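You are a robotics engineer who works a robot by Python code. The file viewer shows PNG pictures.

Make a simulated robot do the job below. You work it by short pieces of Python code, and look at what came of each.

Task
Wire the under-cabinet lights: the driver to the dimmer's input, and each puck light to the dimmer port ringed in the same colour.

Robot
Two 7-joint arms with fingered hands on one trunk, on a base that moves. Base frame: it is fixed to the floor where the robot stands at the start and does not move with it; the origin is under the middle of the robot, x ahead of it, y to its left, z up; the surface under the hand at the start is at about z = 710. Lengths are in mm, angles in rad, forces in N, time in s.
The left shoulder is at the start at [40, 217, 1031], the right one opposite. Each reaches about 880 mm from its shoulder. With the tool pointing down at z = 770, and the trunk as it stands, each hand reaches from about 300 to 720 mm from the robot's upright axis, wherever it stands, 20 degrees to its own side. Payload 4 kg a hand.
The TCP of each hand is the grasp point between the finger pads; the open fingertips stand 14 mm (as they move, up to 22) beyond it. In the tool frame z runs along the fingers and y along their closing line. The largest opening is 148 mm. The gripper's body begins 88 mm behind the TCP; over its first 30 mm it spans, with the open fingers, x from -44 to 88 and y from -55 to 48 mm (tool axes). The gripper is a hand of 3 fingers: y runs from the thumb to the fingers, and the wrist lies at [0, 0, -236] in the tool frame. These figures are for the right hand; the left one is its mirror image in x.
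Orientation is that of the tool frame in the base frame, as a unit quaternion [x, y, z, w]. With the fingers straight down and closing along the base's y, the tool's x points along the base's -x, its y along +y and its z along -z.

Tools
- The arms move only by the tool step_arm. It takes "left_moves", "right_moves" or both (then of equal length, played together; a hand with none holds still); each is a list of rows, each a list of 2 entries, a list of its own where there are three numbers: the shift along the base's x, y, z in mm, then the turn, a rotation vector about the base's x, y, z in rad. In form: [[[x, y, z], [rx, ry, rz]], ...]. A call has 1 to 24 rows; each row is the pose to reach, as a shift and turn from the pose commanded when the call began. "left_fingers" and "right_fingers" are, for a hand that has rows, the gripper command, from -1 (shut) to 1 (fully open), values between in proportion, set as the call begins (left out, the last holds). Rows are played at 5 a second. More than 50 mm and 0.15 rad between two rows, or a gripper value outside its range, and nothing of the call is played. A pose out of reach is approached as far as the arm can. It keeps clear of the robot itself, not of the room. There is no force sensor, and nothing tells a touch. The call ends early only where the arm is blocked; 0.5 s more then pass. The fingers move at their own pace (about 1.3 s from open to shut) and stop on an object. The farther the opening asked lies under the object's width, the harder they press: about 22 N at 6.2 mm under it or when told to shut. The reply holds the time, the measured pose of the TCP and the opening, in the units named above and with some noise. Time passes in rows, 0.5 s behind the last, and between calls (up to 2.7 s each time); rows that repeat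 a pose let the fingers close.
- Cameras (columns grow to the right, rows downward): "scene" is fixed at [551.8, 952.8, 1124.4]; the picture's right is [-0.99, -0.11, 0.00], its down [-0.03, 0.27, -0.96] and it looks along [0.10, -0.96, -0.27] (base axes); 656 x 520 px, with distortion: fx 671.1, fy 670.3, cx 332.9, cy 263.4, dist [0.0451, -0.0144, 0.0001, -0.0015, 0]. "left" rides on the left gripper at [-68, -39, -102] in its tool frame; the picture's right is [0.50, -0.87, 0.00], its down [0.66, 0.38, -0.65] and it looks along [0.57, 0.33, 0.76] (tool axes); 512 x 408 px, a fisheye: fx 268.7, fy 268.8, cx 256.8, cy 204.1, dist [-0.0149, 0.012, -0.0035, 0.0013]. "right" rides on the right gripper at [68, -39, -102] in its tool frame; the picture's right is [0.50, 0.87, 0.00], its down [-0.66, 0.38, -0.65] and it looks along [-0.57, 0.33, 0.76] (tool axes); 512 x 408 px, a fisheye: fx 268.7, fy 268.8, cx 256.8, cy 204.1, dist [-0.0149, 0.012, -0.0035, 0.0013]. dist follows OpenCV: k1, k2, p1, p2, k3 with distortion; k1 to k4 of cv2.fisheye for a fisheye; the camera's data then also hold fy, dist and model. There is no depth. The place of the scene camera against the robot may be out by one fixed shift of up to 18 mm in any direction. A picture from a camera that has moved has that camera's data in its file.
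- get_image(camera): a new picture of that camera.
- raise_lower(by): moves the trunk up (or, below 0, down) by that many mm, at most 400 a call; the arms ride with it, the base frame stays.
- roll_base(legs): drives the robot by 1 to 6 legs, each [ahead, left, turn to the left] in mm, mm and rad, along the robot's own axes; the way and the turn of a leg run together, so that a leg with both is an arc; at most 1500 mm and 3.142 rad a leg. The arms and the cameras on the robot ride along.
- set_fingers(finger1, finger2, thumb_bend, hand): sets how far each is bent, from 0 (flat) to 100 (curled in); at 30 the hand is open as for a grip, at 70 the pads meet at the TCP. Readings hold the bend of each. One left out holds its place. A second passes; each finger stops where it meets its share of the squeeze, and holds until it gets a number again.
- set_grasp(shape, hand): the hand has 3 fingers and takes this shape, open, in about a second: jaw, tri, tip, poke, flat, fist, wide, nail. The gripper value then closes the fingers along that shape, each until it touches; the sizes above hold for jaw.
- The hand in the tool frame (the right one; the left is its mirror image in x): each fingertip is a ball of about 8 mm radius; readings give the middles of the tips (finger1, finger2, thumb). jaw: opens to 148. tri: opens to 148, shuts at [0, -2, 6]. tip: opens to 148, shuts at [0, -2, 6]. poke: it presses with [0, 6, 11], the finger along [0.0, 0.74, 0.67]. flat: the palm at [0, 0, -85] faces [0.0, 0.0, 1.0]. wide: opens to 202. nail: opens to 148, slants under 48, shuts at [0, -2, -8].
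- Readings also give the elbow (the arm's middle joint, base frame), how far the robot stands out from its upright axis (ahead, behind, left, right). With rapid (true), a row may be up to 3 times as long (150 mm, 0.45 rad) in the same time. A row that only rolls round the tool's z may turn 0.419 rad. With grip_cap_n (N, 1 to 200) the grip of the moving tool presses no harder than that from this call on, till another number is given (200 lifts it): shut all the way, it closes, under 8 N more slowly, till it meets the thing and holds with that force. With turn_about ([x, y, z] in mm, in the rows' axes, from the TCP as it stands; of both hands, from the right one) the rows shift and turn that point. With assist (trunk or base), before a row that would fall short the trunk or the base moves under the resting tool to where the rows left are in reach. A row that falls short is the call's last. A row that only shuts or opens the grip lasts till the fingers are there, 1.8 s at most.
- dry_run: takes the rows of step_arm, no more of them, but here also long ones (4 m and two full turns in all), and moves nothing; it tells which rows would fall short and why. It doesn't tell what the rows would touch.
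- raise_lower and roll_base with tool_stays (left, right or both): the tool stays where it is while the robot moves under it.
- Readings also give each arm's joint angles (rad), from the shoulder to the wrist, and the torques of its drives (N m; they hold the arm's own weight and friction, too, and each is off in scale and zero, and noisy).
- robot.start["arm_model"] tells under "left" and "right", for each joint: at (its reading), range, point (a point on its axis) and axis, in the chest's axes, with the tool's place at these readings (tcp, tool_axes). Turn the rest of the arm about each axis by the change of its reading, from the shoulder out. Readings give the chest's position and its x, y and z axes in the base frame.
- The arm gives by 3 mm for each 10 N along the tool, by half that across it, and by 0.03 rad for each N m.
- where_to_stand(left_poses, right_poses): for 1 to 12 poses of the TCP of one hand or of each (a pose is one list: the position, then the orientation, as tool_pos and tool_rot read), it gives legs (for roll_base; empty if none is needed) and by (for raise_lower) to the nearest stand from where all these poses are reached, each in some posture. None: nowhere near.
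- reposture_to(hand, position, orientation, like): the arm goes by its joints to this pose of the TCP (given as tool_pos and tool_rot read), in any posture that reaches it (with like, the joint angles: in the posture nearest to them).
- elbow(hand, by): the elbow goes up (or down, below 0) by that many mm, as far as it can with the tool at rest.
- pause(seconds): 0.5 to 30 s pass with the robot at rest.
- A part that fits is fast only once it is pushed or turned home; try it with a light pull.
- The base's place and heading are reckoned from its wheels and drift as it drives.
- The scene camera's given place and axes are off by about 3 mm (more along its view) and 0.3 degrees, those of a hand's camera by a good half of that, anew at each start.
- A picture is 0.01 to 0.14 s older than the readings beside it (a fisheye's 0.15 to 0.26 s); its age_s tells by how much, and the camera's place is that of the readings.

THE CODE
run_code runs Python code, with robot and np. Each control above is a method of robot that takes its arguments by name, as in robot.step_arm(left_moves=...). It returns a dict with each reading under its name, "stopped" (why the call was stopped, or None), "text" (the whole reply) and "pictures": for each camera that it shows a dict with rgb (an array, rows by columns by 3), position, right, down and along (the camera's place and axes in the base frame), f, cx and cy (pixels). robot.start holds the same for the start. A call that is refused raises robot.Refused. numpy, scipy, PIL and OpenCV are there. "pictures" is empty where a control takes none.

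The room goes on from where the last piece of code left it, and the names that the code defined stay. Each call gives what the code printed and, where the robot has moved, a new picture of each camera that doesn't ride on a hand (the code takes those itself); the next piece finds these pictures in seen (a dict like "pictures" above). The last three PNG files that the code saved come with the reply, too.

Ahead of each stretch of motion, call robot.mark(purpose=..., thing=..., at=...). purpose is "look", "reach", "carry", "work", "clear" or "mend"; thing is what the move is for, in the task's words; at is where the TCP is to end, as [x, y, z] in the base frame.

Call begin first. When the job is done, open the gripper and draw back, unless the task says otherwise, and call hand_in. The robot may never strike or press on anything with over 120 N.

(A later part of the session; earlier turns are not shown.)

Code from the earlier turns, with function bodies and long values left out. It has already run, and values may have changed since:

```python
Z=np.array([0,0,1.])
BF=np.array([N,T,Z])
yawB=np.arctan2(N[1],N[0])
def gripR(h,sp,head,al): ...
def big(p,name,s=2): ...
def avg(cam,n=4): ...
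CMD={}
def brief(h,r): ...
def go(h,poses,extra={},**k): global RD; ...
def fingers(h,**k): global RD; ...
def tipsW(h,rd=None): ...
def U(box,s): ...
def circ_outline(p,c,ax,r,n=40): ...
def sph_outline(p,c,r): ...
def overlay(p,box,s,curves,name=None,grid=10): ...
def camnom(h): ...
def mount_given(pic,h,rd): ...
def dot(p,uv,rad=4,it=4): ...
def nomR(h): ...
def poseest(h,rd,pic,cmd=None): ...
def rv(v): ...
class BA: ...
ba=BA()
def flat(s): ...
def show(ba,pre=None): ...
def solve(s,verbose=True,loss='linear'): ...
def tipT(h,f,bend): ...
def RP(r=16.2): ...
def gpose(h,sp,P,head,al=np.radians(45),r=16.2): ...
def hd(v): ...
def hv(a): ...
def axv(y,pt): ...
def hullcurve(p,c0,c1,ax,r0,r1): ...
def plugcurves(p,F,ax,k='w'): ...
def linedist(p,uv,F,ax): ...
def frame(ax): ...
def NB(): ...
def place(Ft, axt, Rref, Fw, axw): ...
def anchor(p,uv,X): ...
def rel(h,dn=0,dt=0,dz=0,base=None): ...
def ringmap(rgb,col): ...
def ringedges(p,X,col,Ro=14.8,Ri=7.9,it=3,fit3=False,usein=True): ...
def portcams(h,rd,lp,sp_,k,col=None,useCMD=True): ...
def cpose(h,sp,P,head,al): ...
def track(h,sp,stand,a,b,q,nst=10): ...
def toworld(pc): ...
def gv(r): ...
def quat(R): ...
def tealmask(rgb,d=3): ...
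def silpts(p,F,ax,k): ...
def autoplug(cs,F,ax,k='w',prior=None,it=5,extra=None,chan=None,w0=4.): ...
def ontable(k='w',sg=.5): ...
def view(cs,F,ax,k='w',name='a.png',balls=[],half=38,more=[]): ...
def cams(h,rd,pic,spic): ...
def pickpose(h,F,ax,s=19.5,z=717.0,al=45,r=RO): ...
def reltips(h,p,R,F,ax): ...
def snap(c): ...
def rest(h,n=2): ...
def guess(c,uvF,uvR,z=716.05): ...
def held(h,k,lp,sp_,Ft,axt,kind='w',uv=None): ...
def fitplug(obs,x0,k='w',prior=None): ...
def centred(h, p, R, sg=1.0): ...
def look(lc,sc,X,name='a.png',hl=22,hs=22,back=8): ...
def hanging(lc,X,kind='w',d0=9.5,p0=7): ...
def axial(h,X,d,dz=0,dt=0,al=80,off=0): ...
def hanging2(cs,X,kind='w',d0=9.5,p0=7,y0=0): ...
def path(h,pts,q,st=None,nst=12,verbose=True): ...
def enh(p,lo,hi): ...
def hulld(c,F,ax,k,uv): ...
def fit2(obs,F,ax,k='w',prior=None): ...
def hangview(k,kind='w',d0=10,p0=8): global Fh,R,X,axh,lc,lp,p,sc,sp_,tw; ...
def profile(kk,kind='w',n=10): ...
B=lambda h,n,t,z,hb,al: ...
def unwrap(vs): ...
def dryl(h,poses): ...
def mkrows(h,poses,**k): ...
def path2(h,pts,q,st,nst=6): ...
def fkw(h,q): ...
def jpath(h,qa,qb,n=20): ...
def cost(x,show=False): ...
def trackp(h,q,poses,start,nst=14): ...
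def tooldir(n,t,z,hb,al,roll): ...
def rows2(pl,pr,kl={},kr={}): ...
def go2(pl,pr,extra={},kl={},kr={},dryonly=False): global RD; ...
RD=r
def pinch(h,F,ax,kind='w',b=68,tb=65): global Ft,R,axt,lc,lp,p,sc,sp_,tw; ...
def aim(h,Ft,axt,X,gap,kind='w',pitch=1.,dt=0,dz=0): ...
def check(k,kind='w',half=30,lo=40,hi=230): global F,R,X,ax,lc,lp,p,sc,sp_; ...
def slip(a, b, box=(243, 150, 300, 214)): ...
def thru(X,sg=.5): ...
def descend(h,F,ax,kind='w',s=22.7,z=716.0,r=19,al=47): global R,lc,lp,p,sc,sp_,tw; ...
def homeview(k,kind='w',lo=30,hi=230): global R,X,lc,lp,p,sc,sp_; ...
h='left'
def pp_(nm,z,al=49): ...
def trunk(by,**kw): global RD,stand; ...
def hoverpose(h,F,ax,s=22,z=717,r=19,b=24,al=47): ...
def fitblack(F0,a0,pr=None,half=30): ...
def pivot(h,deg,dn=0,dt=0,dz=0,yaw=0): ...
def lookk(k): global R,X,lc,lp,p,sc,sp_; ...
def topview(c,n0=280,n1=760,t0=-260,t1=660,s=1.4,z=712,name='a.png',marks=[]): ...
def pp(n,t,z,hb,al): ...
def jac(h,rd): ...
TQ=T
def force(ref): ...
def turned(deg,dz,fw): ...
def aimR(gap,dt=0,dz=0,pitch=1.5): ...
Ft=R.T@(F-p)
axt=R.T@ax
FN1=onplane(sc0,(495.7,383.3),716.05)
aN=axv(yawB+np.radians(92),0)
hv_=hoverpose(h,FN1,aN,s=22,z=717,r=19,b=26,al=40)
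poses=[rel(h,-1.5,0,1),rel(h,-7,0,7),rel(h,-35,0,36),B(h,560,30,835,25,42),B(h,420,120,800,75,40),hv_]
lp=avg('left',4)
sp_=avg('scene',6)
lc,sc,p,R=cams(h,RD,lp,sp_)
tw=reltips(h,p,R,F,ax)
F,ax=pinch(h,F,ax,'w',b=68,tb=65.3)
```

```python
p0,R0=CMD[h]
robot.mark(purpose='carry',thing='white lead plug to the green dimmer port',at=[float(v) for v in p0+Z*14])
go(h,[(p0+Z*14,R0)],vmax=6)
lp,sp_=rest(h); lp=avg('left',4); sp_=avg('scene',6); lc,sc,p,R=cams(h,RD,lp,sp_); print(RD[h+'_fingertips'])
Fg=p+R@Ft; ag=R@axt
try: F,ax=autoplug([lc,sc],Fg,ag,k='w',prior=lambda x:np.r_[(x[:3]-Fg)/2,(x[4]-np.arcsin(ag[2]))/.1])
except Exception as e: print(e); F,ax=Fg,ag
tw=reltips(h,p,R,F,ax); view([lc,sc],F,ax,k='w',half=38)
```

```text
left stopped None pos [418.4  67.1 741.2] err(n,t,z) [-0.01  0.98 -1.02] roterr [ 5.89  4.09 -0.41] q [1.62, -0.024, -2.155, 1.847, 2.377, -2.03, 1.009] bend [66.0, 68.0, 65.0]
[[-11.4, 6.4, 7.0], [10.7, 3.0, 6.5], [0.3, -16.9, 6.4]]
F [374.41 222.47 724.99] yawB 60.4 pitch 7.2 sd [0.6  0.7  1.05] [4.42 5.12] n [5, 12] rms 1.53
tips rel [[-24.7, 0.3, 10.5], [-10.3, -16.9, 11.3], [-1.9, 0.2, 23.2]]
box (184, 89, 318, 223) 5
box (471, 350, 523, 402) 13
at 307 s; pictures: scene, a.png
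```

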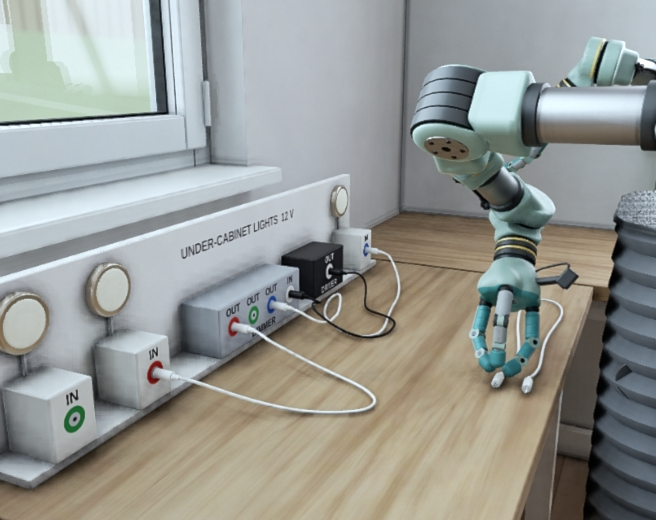

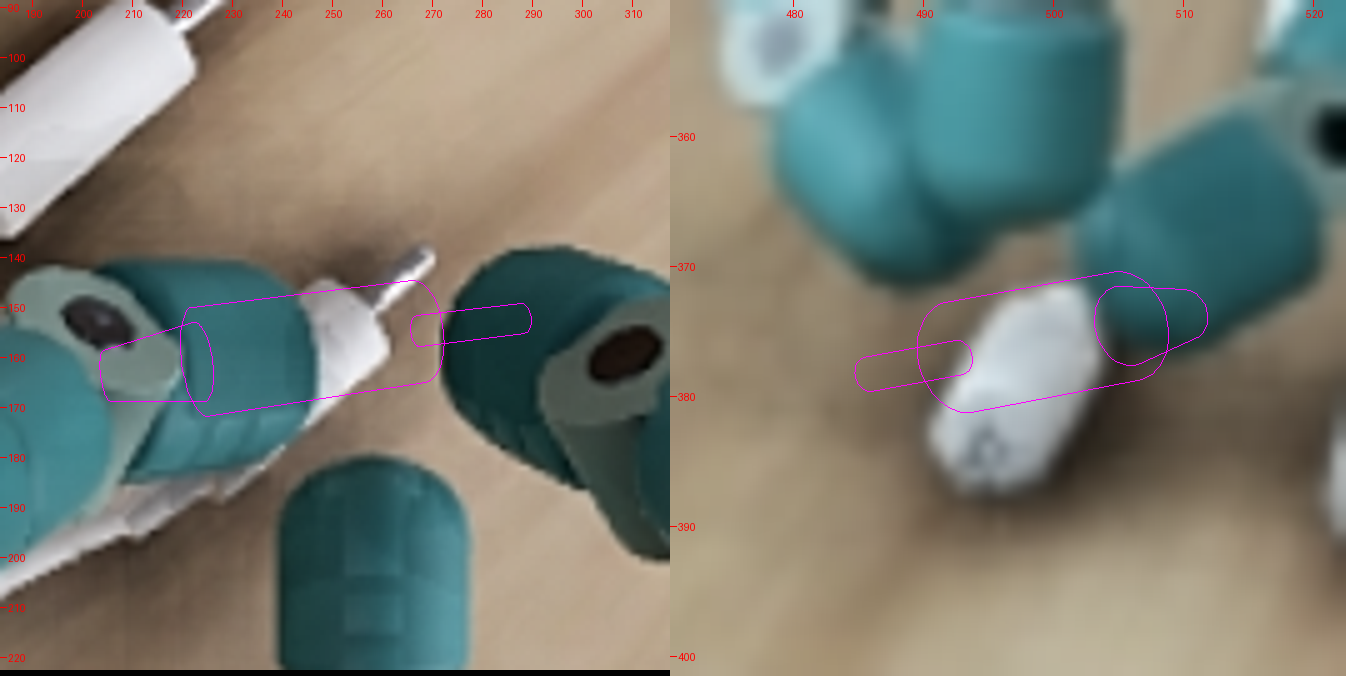

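```python
robot.mark(purpose='mend',thing='white lead plug, gripped anew',at=[float(v) for v in CMD[h][0]-Z*15])
fingers(h,finger1=64.6,finger2=64.6,thumb_bend=65)
lp,sp_=rest(h); lp=avg('left',3); sp_=avg('scene',6); lc,sc,p,R=cams(h,RD,lp,sp_)
Fg=BF.T@np.array([371,220.8,716.05]); ag=axv(yawB+np.radians(92),0)
F,ax=autoplug([lc],Fg,ag,k='w',prior=lambda x:np.r_[ontable('w',.3)(x),(x[3]-hd(ag))/.08]); tw=reltips(h,p,R,F,ax); view([lc,sc],F,ax,k='w',half=38)
```

```text
[64.0, 64.0, 65.0] [[-15.9, 9.3, 6.1], [15.9, 10.8, 5.7], [0.2, -17.4, 5.3]] None
F [372.07 220.62 715.93] yawB 91.8 pitch 0.0 sd [0.34 0.2  0.33] [1.02 0.57] n [20] rms 0.78
tips rel [[-23.1, 15.6, 15.3], [-23.2, -16.2, 14.5], [-2.6, 0.3, 33.0]]
box (176, 97, 306, 227) 5
box (469, 353, 521, 405) 13
at 308 s; pictures: scene, a.png
```

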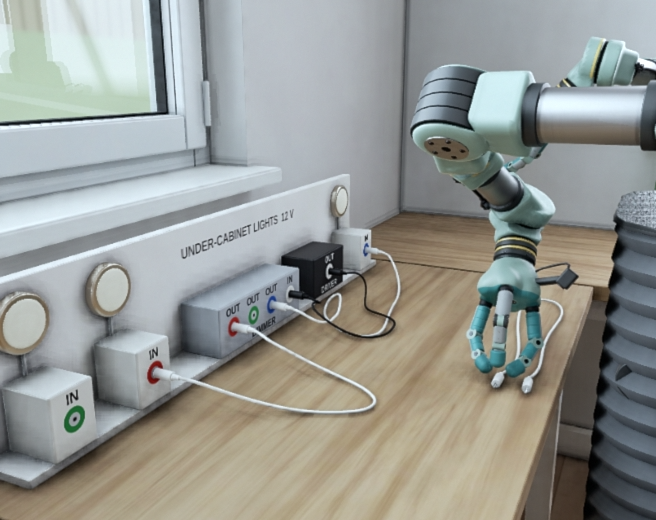

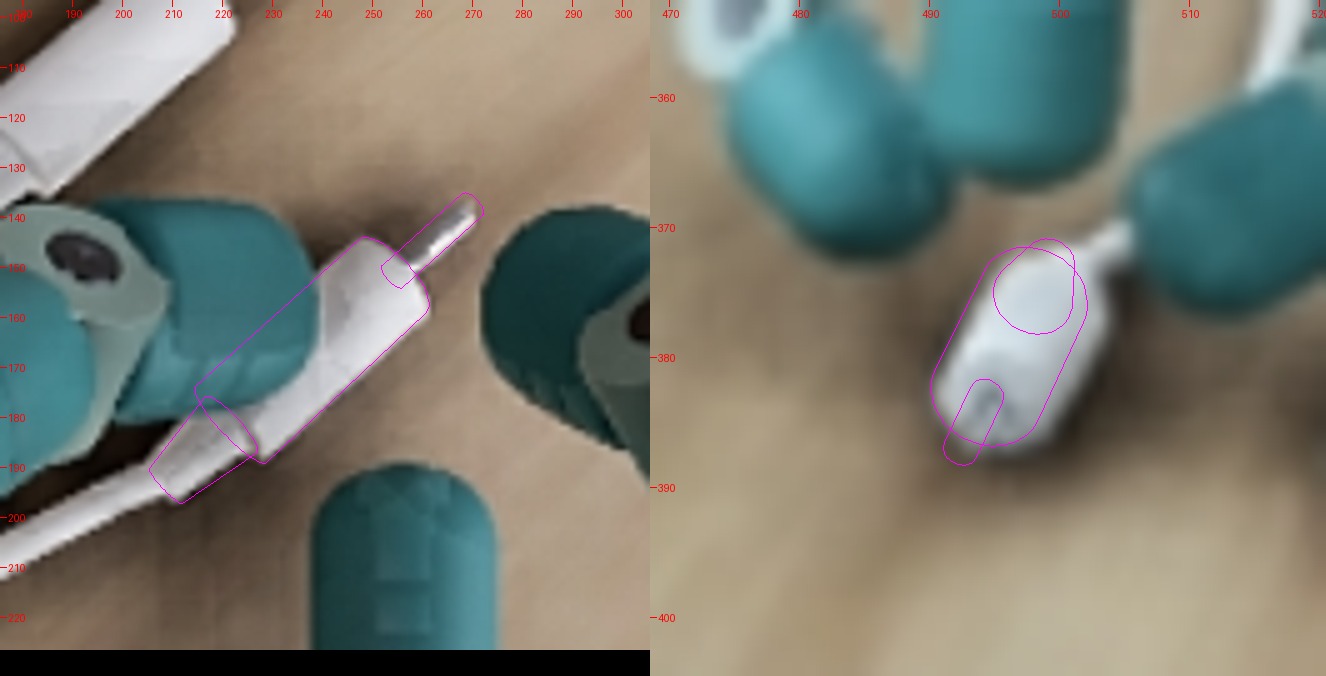

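```python
F,ax=descend(h,F,ax,'w',s=20.3,z=716.0,r=18.8,al=45); print(RD[h+'_fingertips'])
F,ax=pinch(h,F,ax,'w',b=68.5,tb=65.3)
```

```text
left stopped None pos [417.5  66.6 728.5] err(n,t,z) [-0.7  -1.71  1.61] roterr [1.3  1.32 4.19] q [1.567, -0.089, -2.208, 1.773, 2.395, -2.089, 1.018] bend [65.0, 64.0, 65.0]
F [371.3  220.83 716.02] yawB 94.2 pitch 0.0 sd [0.34 0.24 0.29] [1.62 0.57] n [17] rms 0.8
tips rel [[-20.6, 15.9, 1.0], [-22.8, -17.4, 1.8], [-3.3, -0.8, 20.5]]
box (182, 96, 322, 236) 5
box (469, 354, 521, 406) 13
[[-15.8, 9.1, 6.4], [17.6, 9.1, 5.2], [0.2, -17.4, 5.3]]
[67.0, 67.0, 65.0] [[-12.7, 6.9, 5.7], [12.1, 4.6, 7.0], [0.4, -17.1, 5.9]] None
F [371.38 221.53 716.33] yawB 98.4 pitch -0.0 sd [0.47 0.37 0.54] [2.47 0.57] n [11] rms 0.41
tips rel [[-19.1, 13.7, 1.6], [-19.4, -11.2, 2.3], [-3.6, -1.3, 18.4]]
box (185, 96, 325, 236) 5
box (469, 353, 521, 405) 13
[-1.26 -6.48 21.36] [-0.11 -0.7   0.7 ]
at 311 s; pictures: scene, c.png, a.png
```

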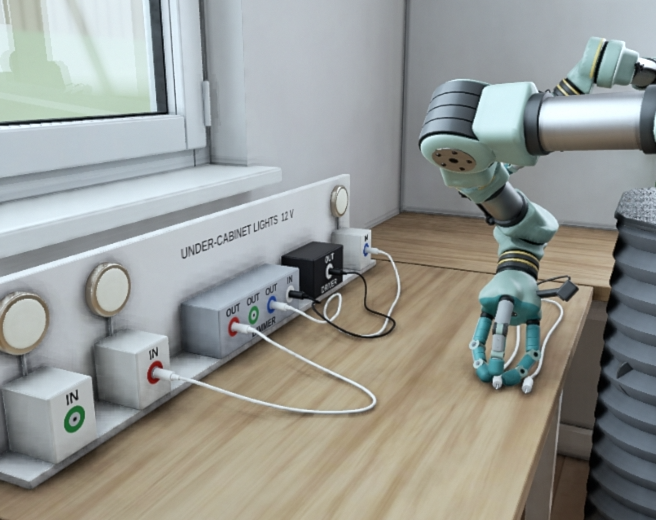

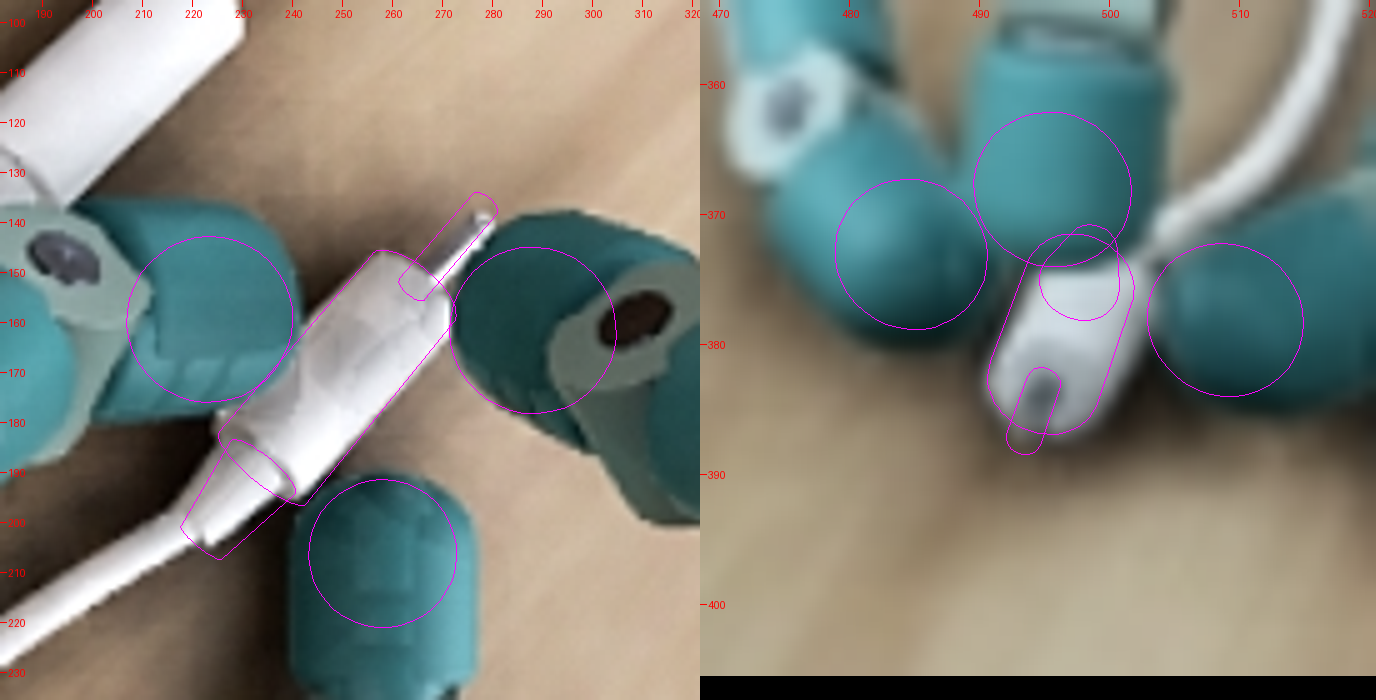

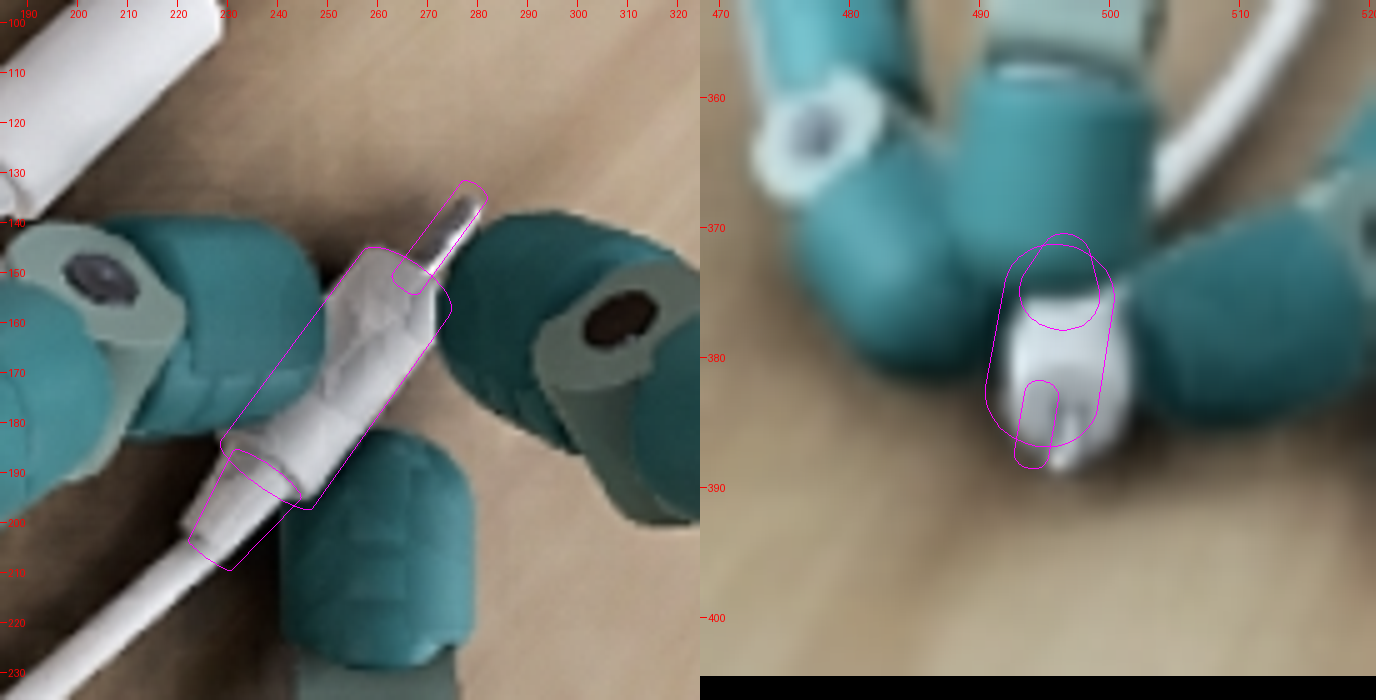

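```python
fingers(h,finger1=68.8,finger2=68.8,thumb_bend=65.3)
p0,R0=CMD[h]
robot.mark(purpose='carry',thing='white lead plug to the green dimmer port',at=[float(v) for v in p0+Z*16])
go(h,[(p0+Z*16,R0)],vmax=6)
lp,sp_=rest(h); lp=avg('left',4); sp_=avg('scene',6); lc,sc,p,R=cams(h,RD,lp,sp_); print(RD[h+'_fingertips'])
Fg=p+R@Ft; ag=R@axt
try: F,ax=autoplug([lc],Fg,ag,k='w',prior=lambda x:np.r_[(x[:3]-Fg)/2,(x[3]-hd(ag))/.1,(x[4]-np.arcsin(ag[2]))/.1,centred(h,p,R,.7)(x)[:1]])
except Exception as e: print(e); F,ax=Fg,ag
tw=reltips(h,p,R,F,ax); view([lc,sc],F,ax,k='w',half=38)
```

```text
[67.0, 67.0, 65.0] [[-10.3, 4.8, 7.6], [11.8, 6.4, 6.1], [0.4, -17.1, 5.9]] None
left stopped None pos [418.5  67.5 741.9] err(n,t,z) [-0.06 -0.53 -0.99] roterr [-1.13  0.09  6.18] q [1.606, -0.086, -2.201, 1.801, 2.419, -2.082, 1.019] bend [66.0, 66.0, 65.0]
[[-10.4, 9.3, 7.6], [10.9, 9.8, 7.5], [0.4, -17.1, 5.9]]
F [371.49 219.13 729.42] yawB 93.1 pitch 6.2 sd [1.07 0.42 1.53] [3.01 5.02] n [11] rms 0.63
tips rel [[-17.2, 10.4, 2.8], [-18.1, -10.9, 2.6], [2.1, -0.8, 20.7]]
box (177, 99, 317, 239) 5
box (470, 345, 522, 397) 13
at 313 s; pictures: scene, a.png
```

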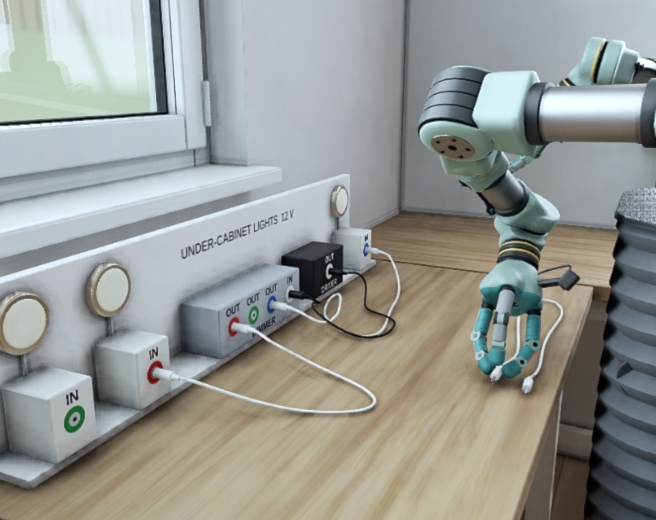

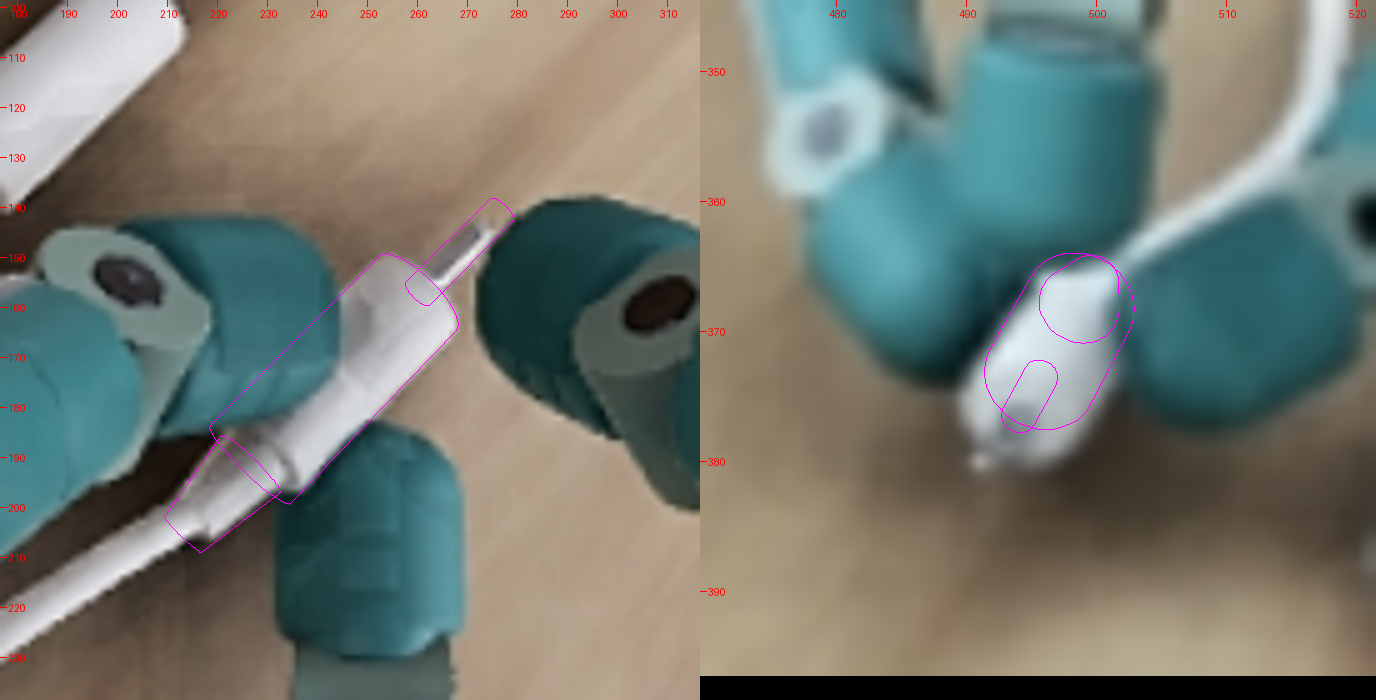

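```python
u1=U((177,99),5); u2=U((470,345),13)
obs=[(lc,'sil',np.array(u1(*q)),.5) for q in [(342,295),(382,256),(420,268),(458,322),(400,392),(320,478)]]+[(lc,'tip',np.array(u1(492,220)),1.),(lc,'e',np.array(u1(182,526)),1.5)]
obs+=[(sc,'tip',np.array(u2(980-700,462)),.7)]+[(sc,'sil',np.array(u2(q[0]-700,q[1])),.6) for q in [(962,405),(1040,466),(1105,410),(1000,330)]]
F,ax=fit2(obs,F-Z*3,axv(hd(ax),0),k='w',prior=lambda x:centred(h,p,R,1.)(x)[:1])
tw=reltips(h,p,R,F,ax); view([lc,sc],F,ax,k='w',half=38); Ft=R.T@(F-p); axt=R.T@ax; print(Ft,axt)
```

```text
F [373.36 220.74 726.09] yawB 89.7 pitch -0.6 sd [0.36 0.3  0.48] [1.27 1.99] res [-0.5  0.1  1.7 -0.   0.7 -0.1  0.4  0.3 -0.2  0.3  0.9  1.   0.   1.1
  2.5 -0.3  0.5]
tips rel [[-19.7, 11.2, 4.0], [-19.2, -10.1, 3.8], [-2.0, 1.1, 24.1]]
box (180, 101, 316, 237) 5
box (469, 346, 521, 398) 13
[ 1.53 -1.25 24.15] [ 0.04 -0.7   0.71]
at 313 s; pictures: a.png
```

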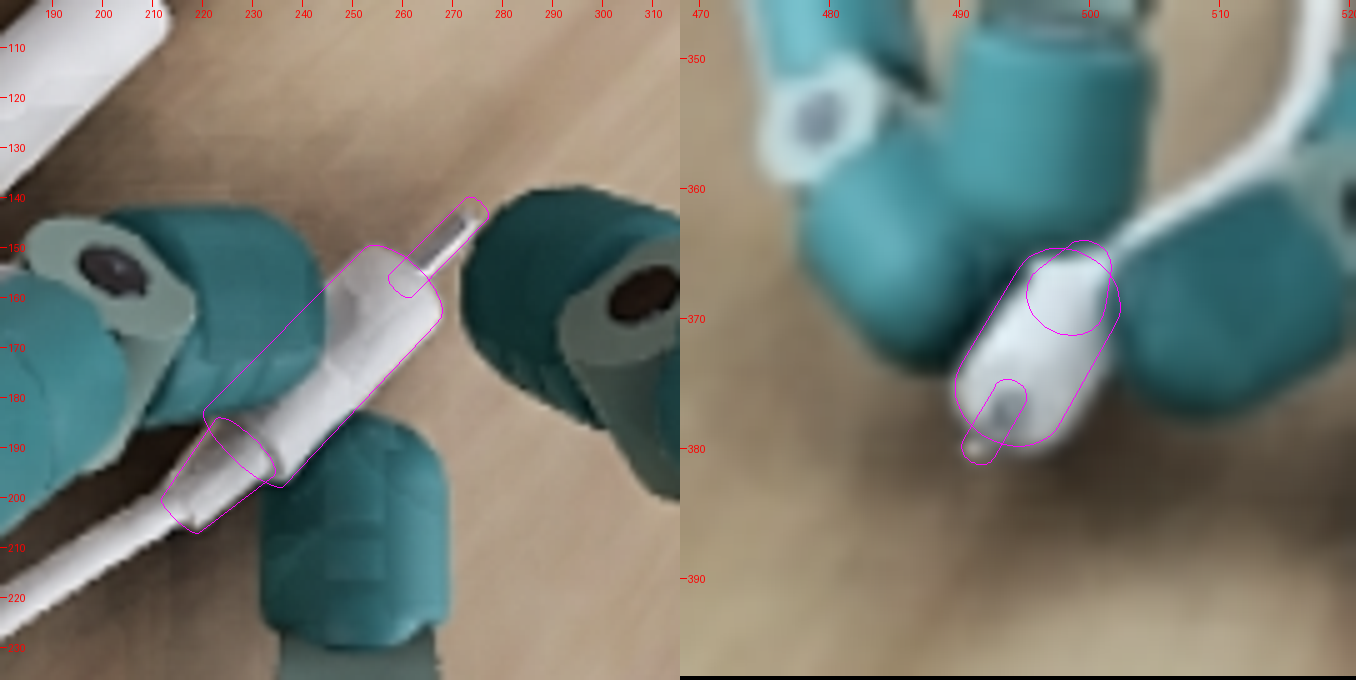

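```python
k='Dg'; X=ba.point(k)
Rref=gripR(h,'thumb',hd(NB()),np.radians(45))
def aimW(gap,dt=0,dz=0,pitch=1.0):
    a=axv(hd(NB()),np.radians(pitch)); tip=X-NB()*gap+Z*dz+np.cross(Z,NB())*dt
    return place(Ft,axt,Rref,tip-a*14,a)
pe=aimW(11); pm=aimW(50,dz=8)
poses=[B(h,388,208,758,82,45),B(h,470,228,778,45,45),B(h,590,238,780,8,45),pm,pe]
dryl(h,poses); print(len(mkrows(h,poses,vmax=[16,35,38,30,14],wmax=.135)))
robot.mark(purpose='carry',thing='white lead plug to the green dimmer port',at=[float(v) for v in pe[0]])
go(h,poses,vmax=[16,35,38,30,14],wmax=.135)
check('Dg','w'); print(RD[h+'_fingertips'],BF@(p-CMD[h][0])); big(lp,'c.png')
```

```text
every row is in reach
21
left stopped None pos [741.1  -4.8 777. ] err(n,t,z) [ 0.   -0.05 -0.37] roterr [0.37 3.01 4.15] q [1.344, 0.513, -1.663, 1.616, 0.922, -1.365, -1.314] bend [65.0, 65.0, 65.0]
ring [285.66 132.09] [14.67  7.61] 88 0.09
cam shift [0.7  0.62 0.23]
tip-port [-10.68   0.31  -0.16]
box (194, 115, 302, 223) 6
box (253, 299, 291, 337) 18
b boxes [248 110] 12 [241 298] 20
[[-12.8, 10.1, 8.5], [10.2, 12.3, 8.0], [0.4, -17.1, 5.9]] [ 0.36  0.27 -0.08]
at 318 s; pictures: scene, a.png, b.png, c.png
```

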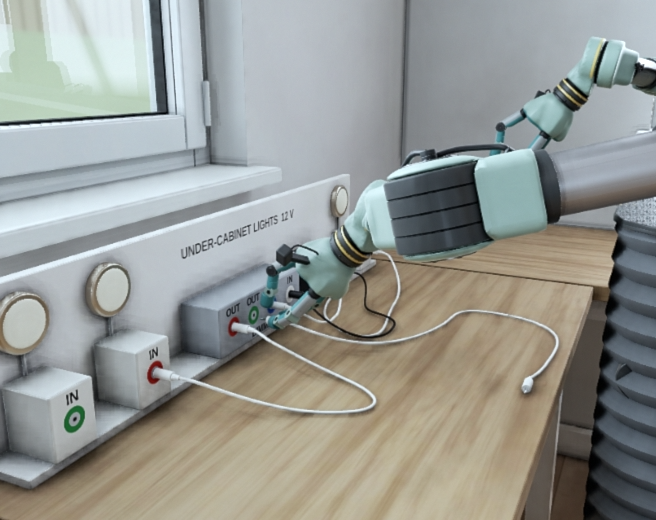

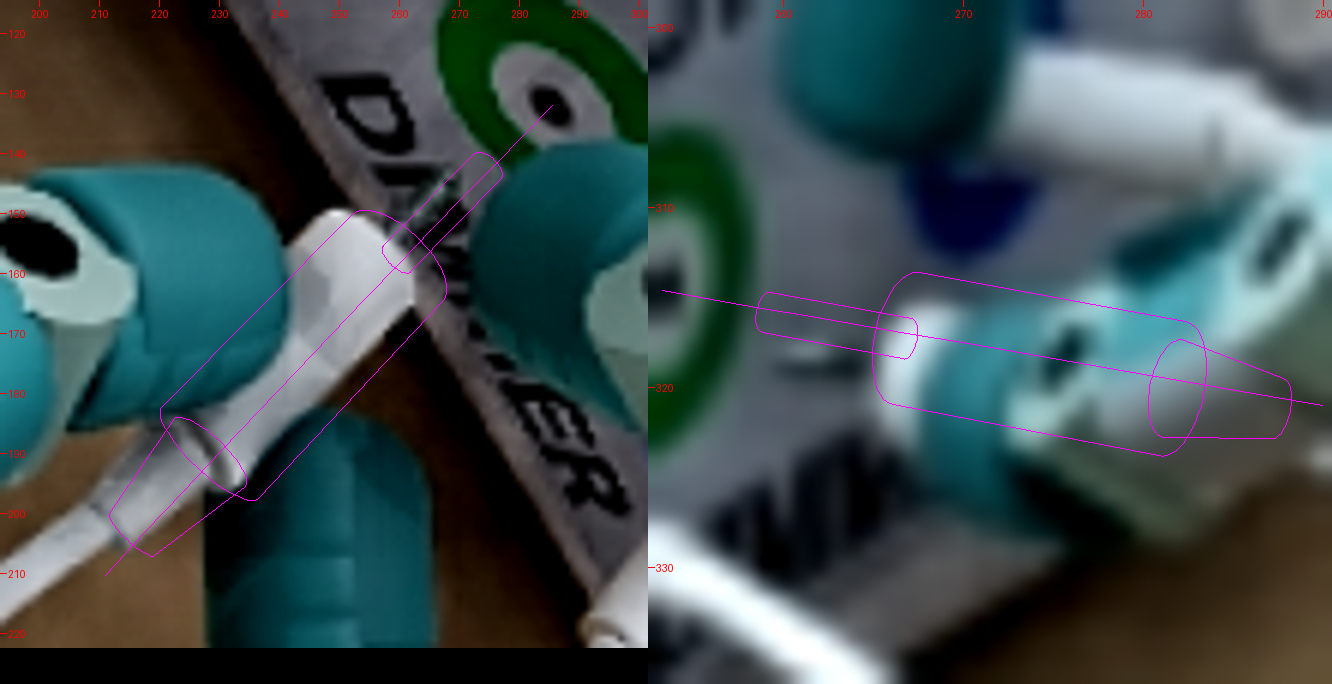

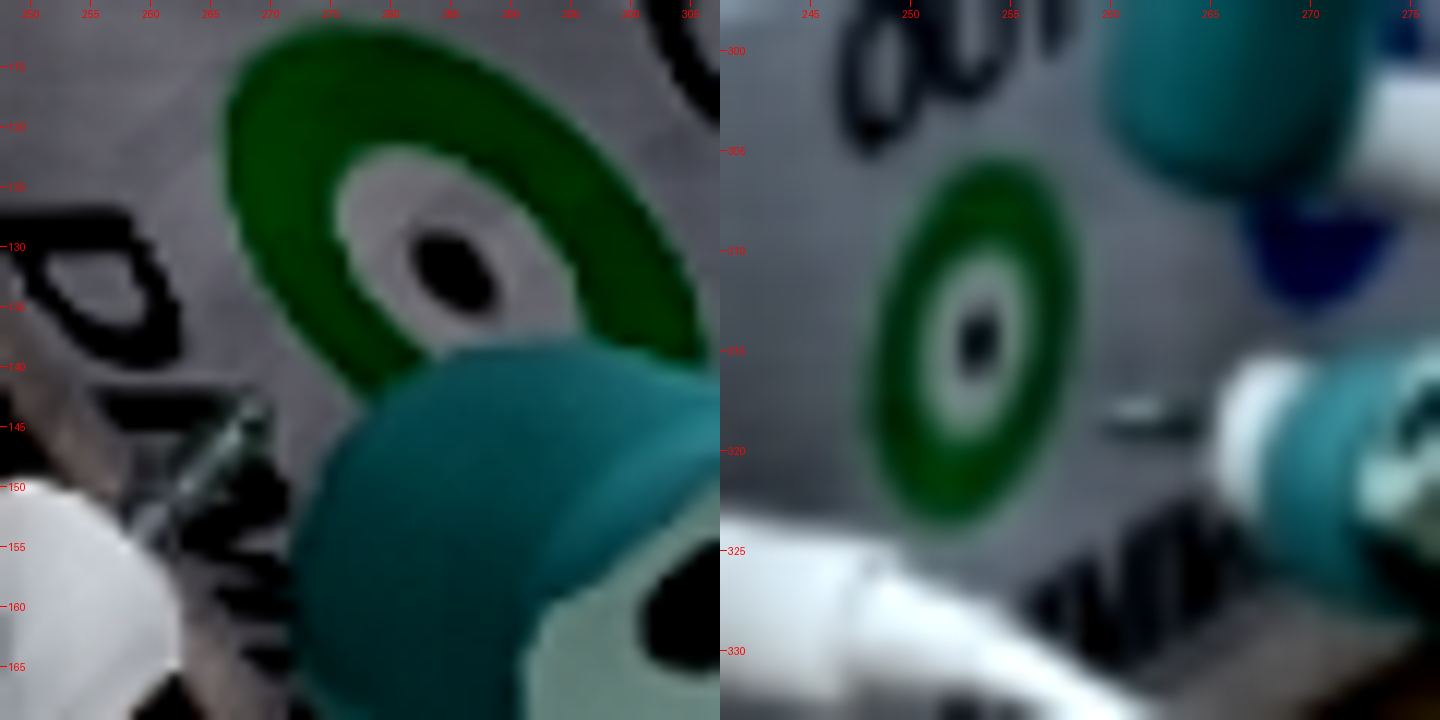

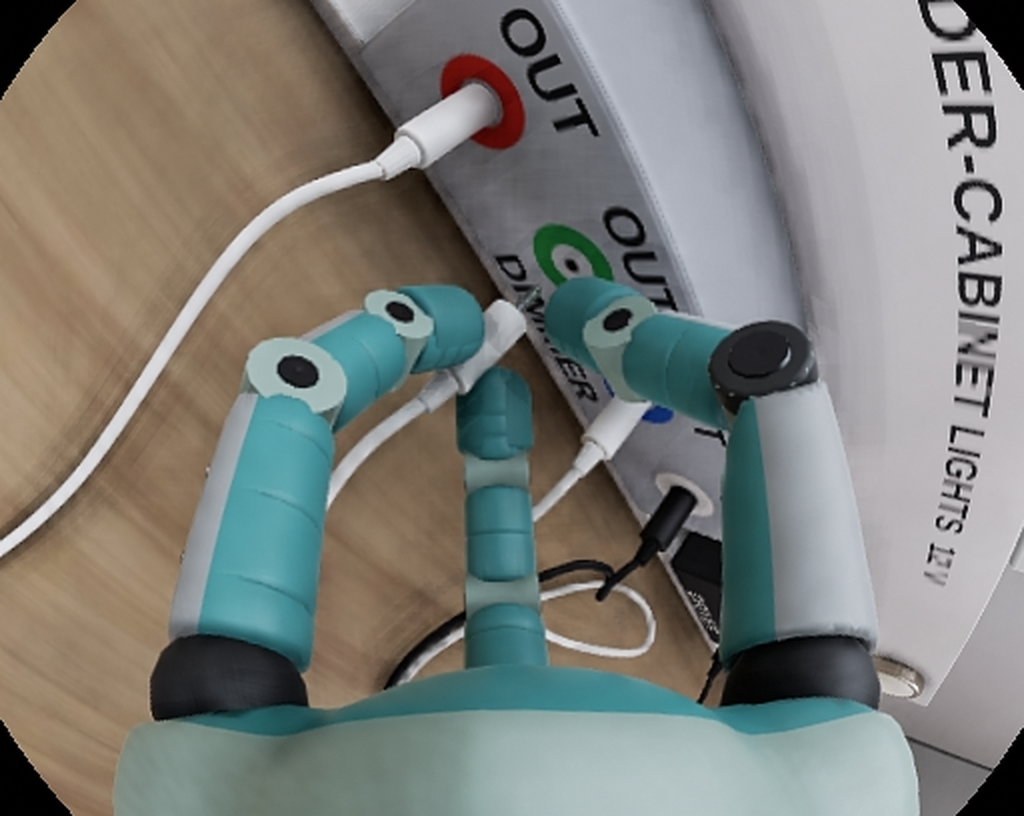

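```python
u1=U((248,110),12); u2=U((241,298),20); u3=U((194,115),6)
obs=[(lc,'sil',np.array(u3(*q)),.4) for q in [(290,246),(322,214),(345,209),(385,235),(413,285),(408,312),(360,360),(315,410),(246,482)]]+[(lc,'tip',np.array(u1(258,408)),1.),(lc,'axis',np.array(u1(170,500)),.7),(lc,'e',np.array(u3(108,524)),1.)]
obs+=[(sc,'tip',np.array(u2(1103-720,418)),.7),(sc,'axis',np.array(u2(1170-720,422)),.4)]+[(sc,'sil',np.array(u2(q[0]-720,q[1])),.4) for q in [(1275,357),(1215,440),(1250,505)]]
F1,a1=fit2(obs,p+R@Ft,R@axt,k='w',prior=lambda x:centred(h,p,R,1.)(x)[:1])
print('tip-port',BF@(F1+a1*14-X)); tw=reltips(h,p,R,F1,a1)
view([enh(lc,20,220),enh(sc,20,220)],F1,a1,k='w',half=30,more=[[X-NB()*s_ for s_ in range(0,70,5)]])
```

```text
F [717.97 241.37 759.38] yawB -2.2 pitch -4.2 sd [0.27 0.37 0.45] [1.04 1.64] res [-0.6  0.3 -0.6  0.1  0.8  0.7 -0.3  0.2  0.8  0.8  1.1 -0.7 -1.3  1.6
  0.5  0.9  0.2 -0.1  0.5  0.   0.2]
tip-port [-12.44   0.73  -3.57]
tips rel [[-18.8, 11.7, 3.4], [-18.7, -11.3, 2.1], [-2.6, -0.0, 26.1]]
box (190, 116, 296, 222) 7
box (254, 300, 292, 338) 18
at 318 s; pictures: a.png
```

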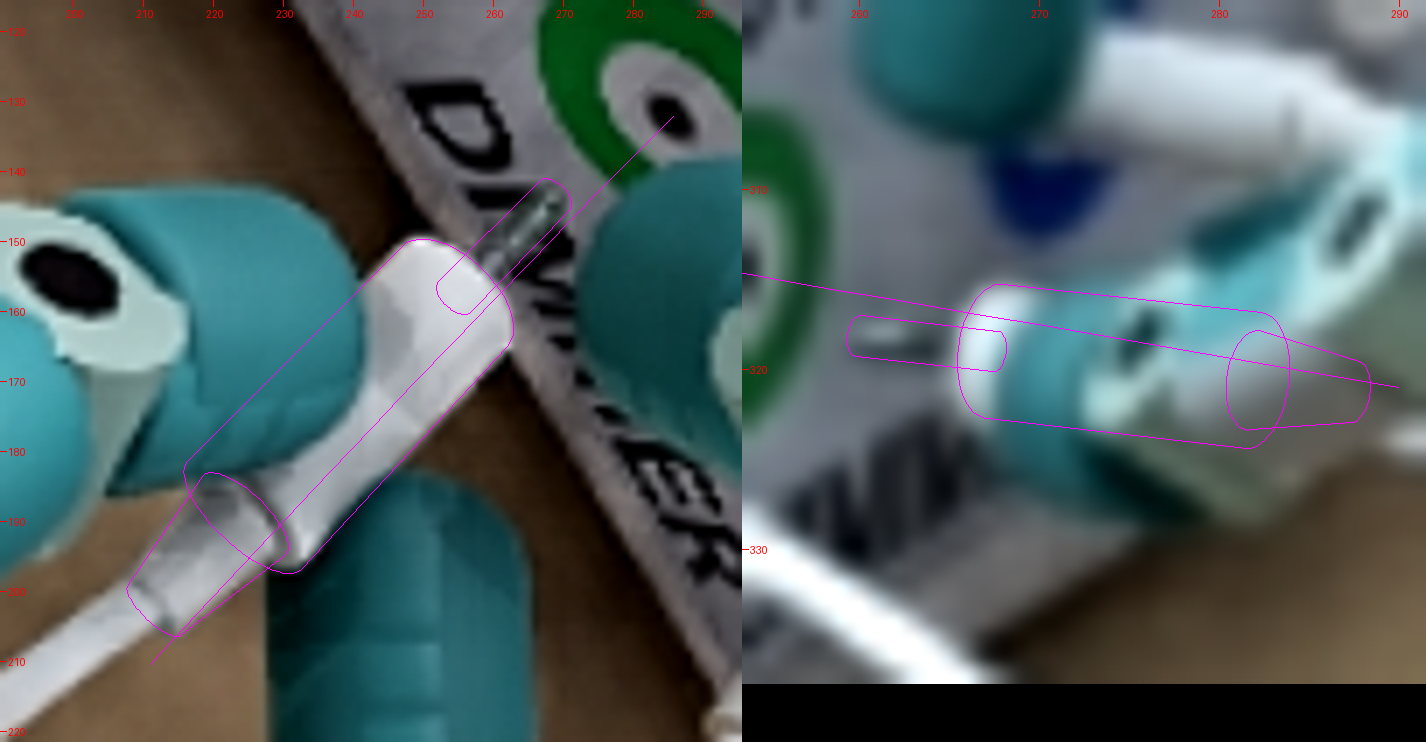

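```python
F,ax=F1,a1; Ft=R.T@(F-p); axt=R.T@ax; off=(CMD[h][0]-p)*.7
pa=aim(h,Ft,axt,X,6,'w',pitch=0.5,dz=.2); pb=aim(h,Ft,axt,X,1.0,'w',pitch=0.5,dz=.2)
robot.mark(purpose='work',thing='white lead plug into the green dimmer port',at=[float(v) for v in pb[0]])
go(h,[(pa[0]+off,pa[1]),(pb[0]+off,pb[1])],vmax=6,wmax=.07)
check('Dg','w',lo=20,hi=200); print(RD[h+'_fingertips'],RD[h+'_joint torques'],BF@(p-CMD[h][0])); TQ['free']=RD[h+'_joint torques']
```

```text
left stopped None pos [749.  -10.8 778.7] err(n,t,z) [-0.67 -1.17  0.16] roterr [-3.31  3.42 -3.11] q [1.314, 0.492, -1.655, 1.602, 0.813, -1.389, -1.229] bend [65.0, 65.0, 65.0]
ring [268.27 140.88] [14.6   7.63] 85 0.09
cam shift [ 0.31 -0.41  0.48]
tip-port [-1.53 -0.87  1.02]
box (190, 116, 296, 222) 7
box (248, 297, 286, 335) 18
b boxes [230 119] 12 [241 298] 20
[[-12.8, 10.1, 8.5], [10.2, 12.3, 8.0], [0.4, -17.1, 5.9]] [12.89, 1.37, 9.81, 0.15, -1.15, -0.21, -0.03] [-0.26 -0.57  0.82]
at 320 s; pictures: scene, a.png, b.png
```

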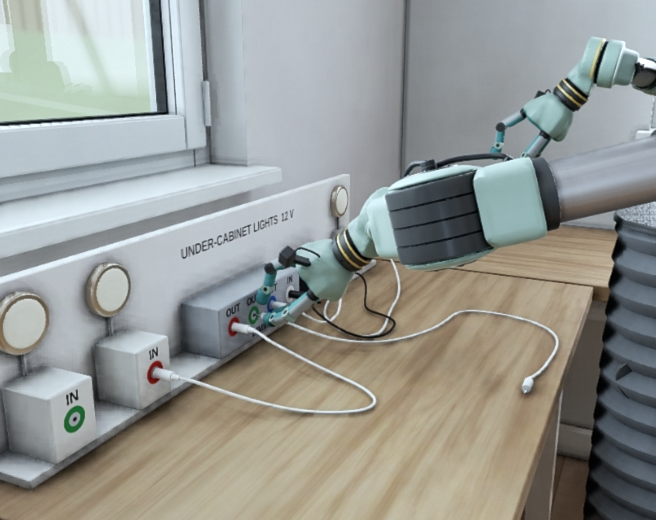

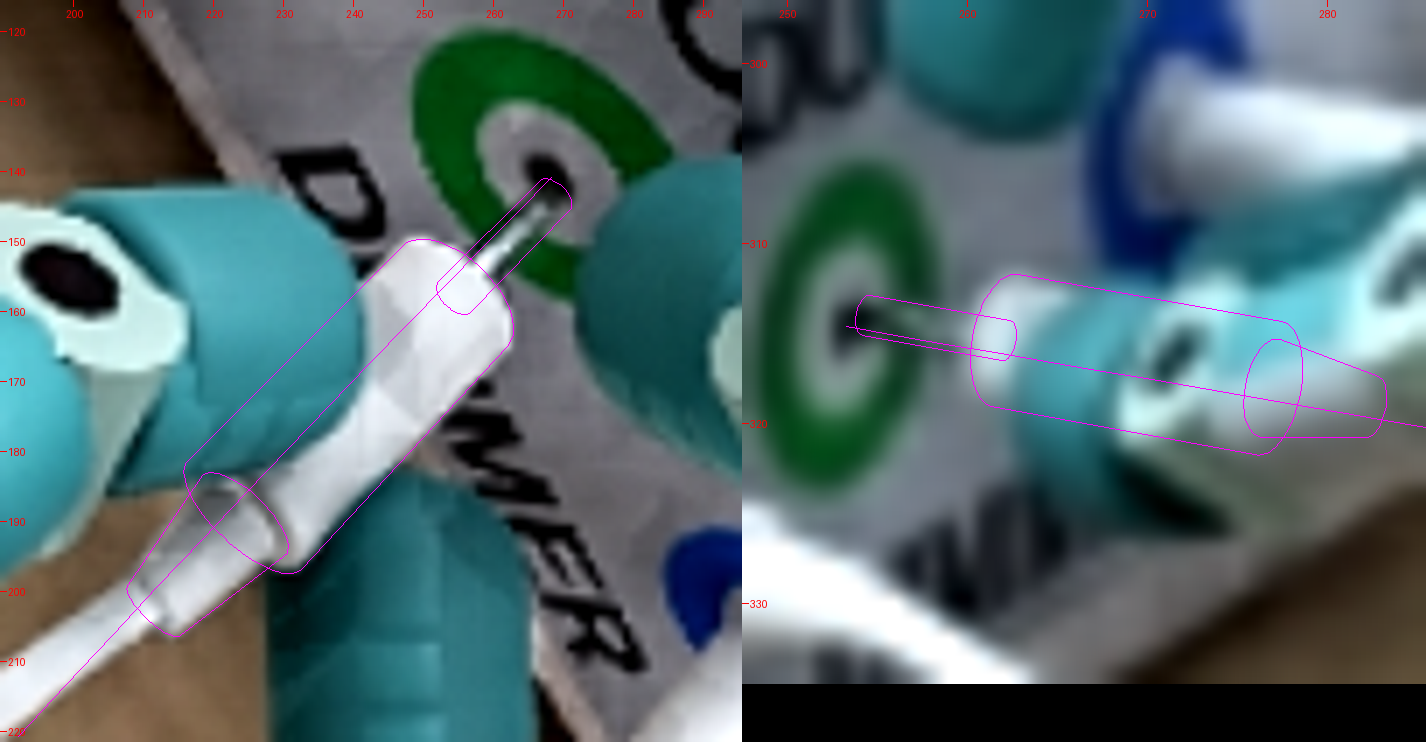

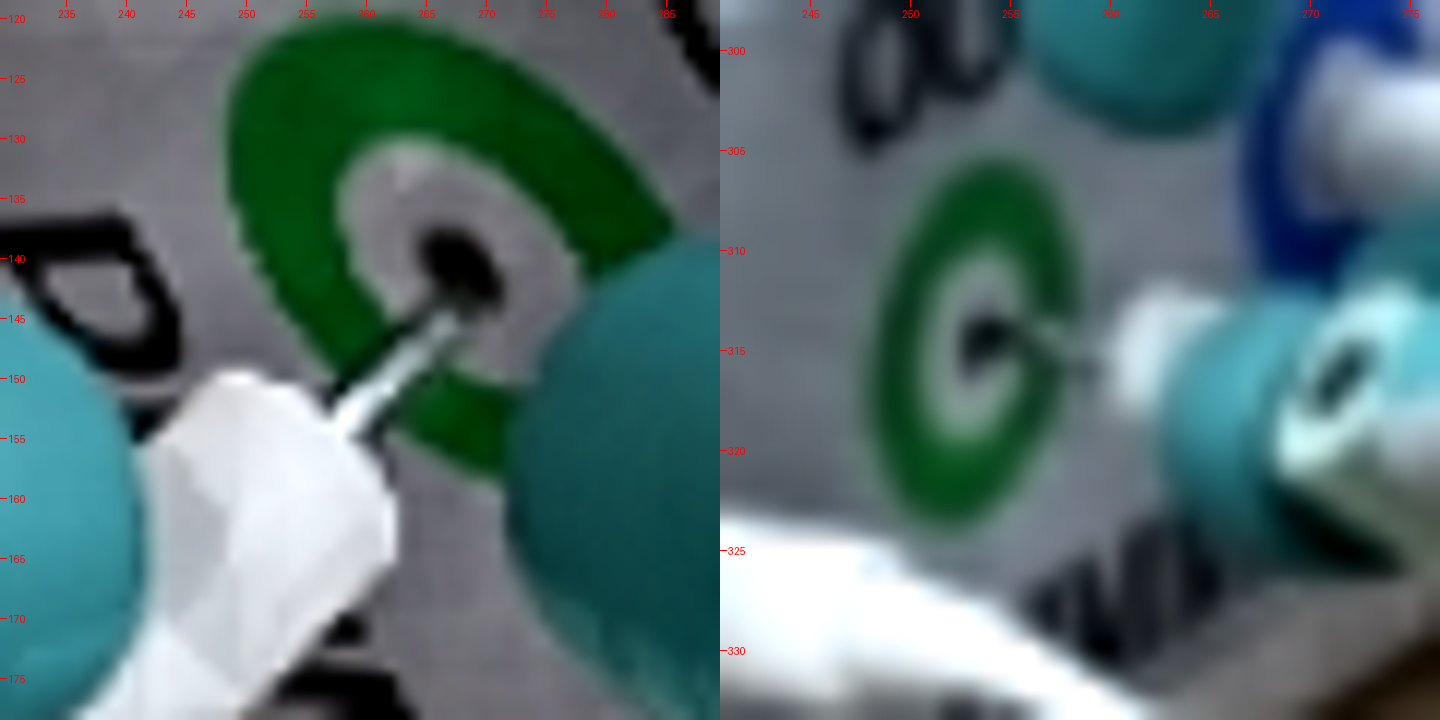

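```python
lpA=lp
go(h,[rel(h,1,1.0,-.8),rel(h,4,1.1,-.7),rel(h,8.5,1.5,.3)],vmax=[2,3,3])
check('Dg','w',lo=20,hi=200); print(RD[h+'_fingertips'],force(TQ['free']),BF@(p-CMD[h][0])); print([(BF@(p+R@np.array(t_)-X)).round(1).tolist() for t_ in RD[h+'_fingertips']])
```

```text
left stopped None pos [757.2 -11.3 779.5] err(n,t,z) [-1.26 -0.46  0.66] roterr [-1.13  5.19 -5.12] q [1.318, 0.485, -1.655, 1.567, 0.817, -1.358, -1.257] bend [65.0, 65.0, 65.0]
ring [263.76 150.63] [14.42  7.5 ] 79 0.13
cam shift [-0.73  0.07 -0.62]
tip-port [5.54 1.13 0.28]
box (190, 116, 296, 222) 7
box (244, 297, 282, 335) 18
b boxes [226 129] 12 [241 298] 20
[[-12.0, 11.3, 8.2], [9.2, 14.4, 8.1], [0.4, -17.1, 5.9]] [ 4.9 -1.3  0. ] [-1.67 -0.07 -0.18]
[[-28.2, 12.0, 2.7], [-28.5, -9.3, 0.5], [-11.2, 1.2, 26.3]]
at 321 s; pictures: scene, a.png, b.png
```

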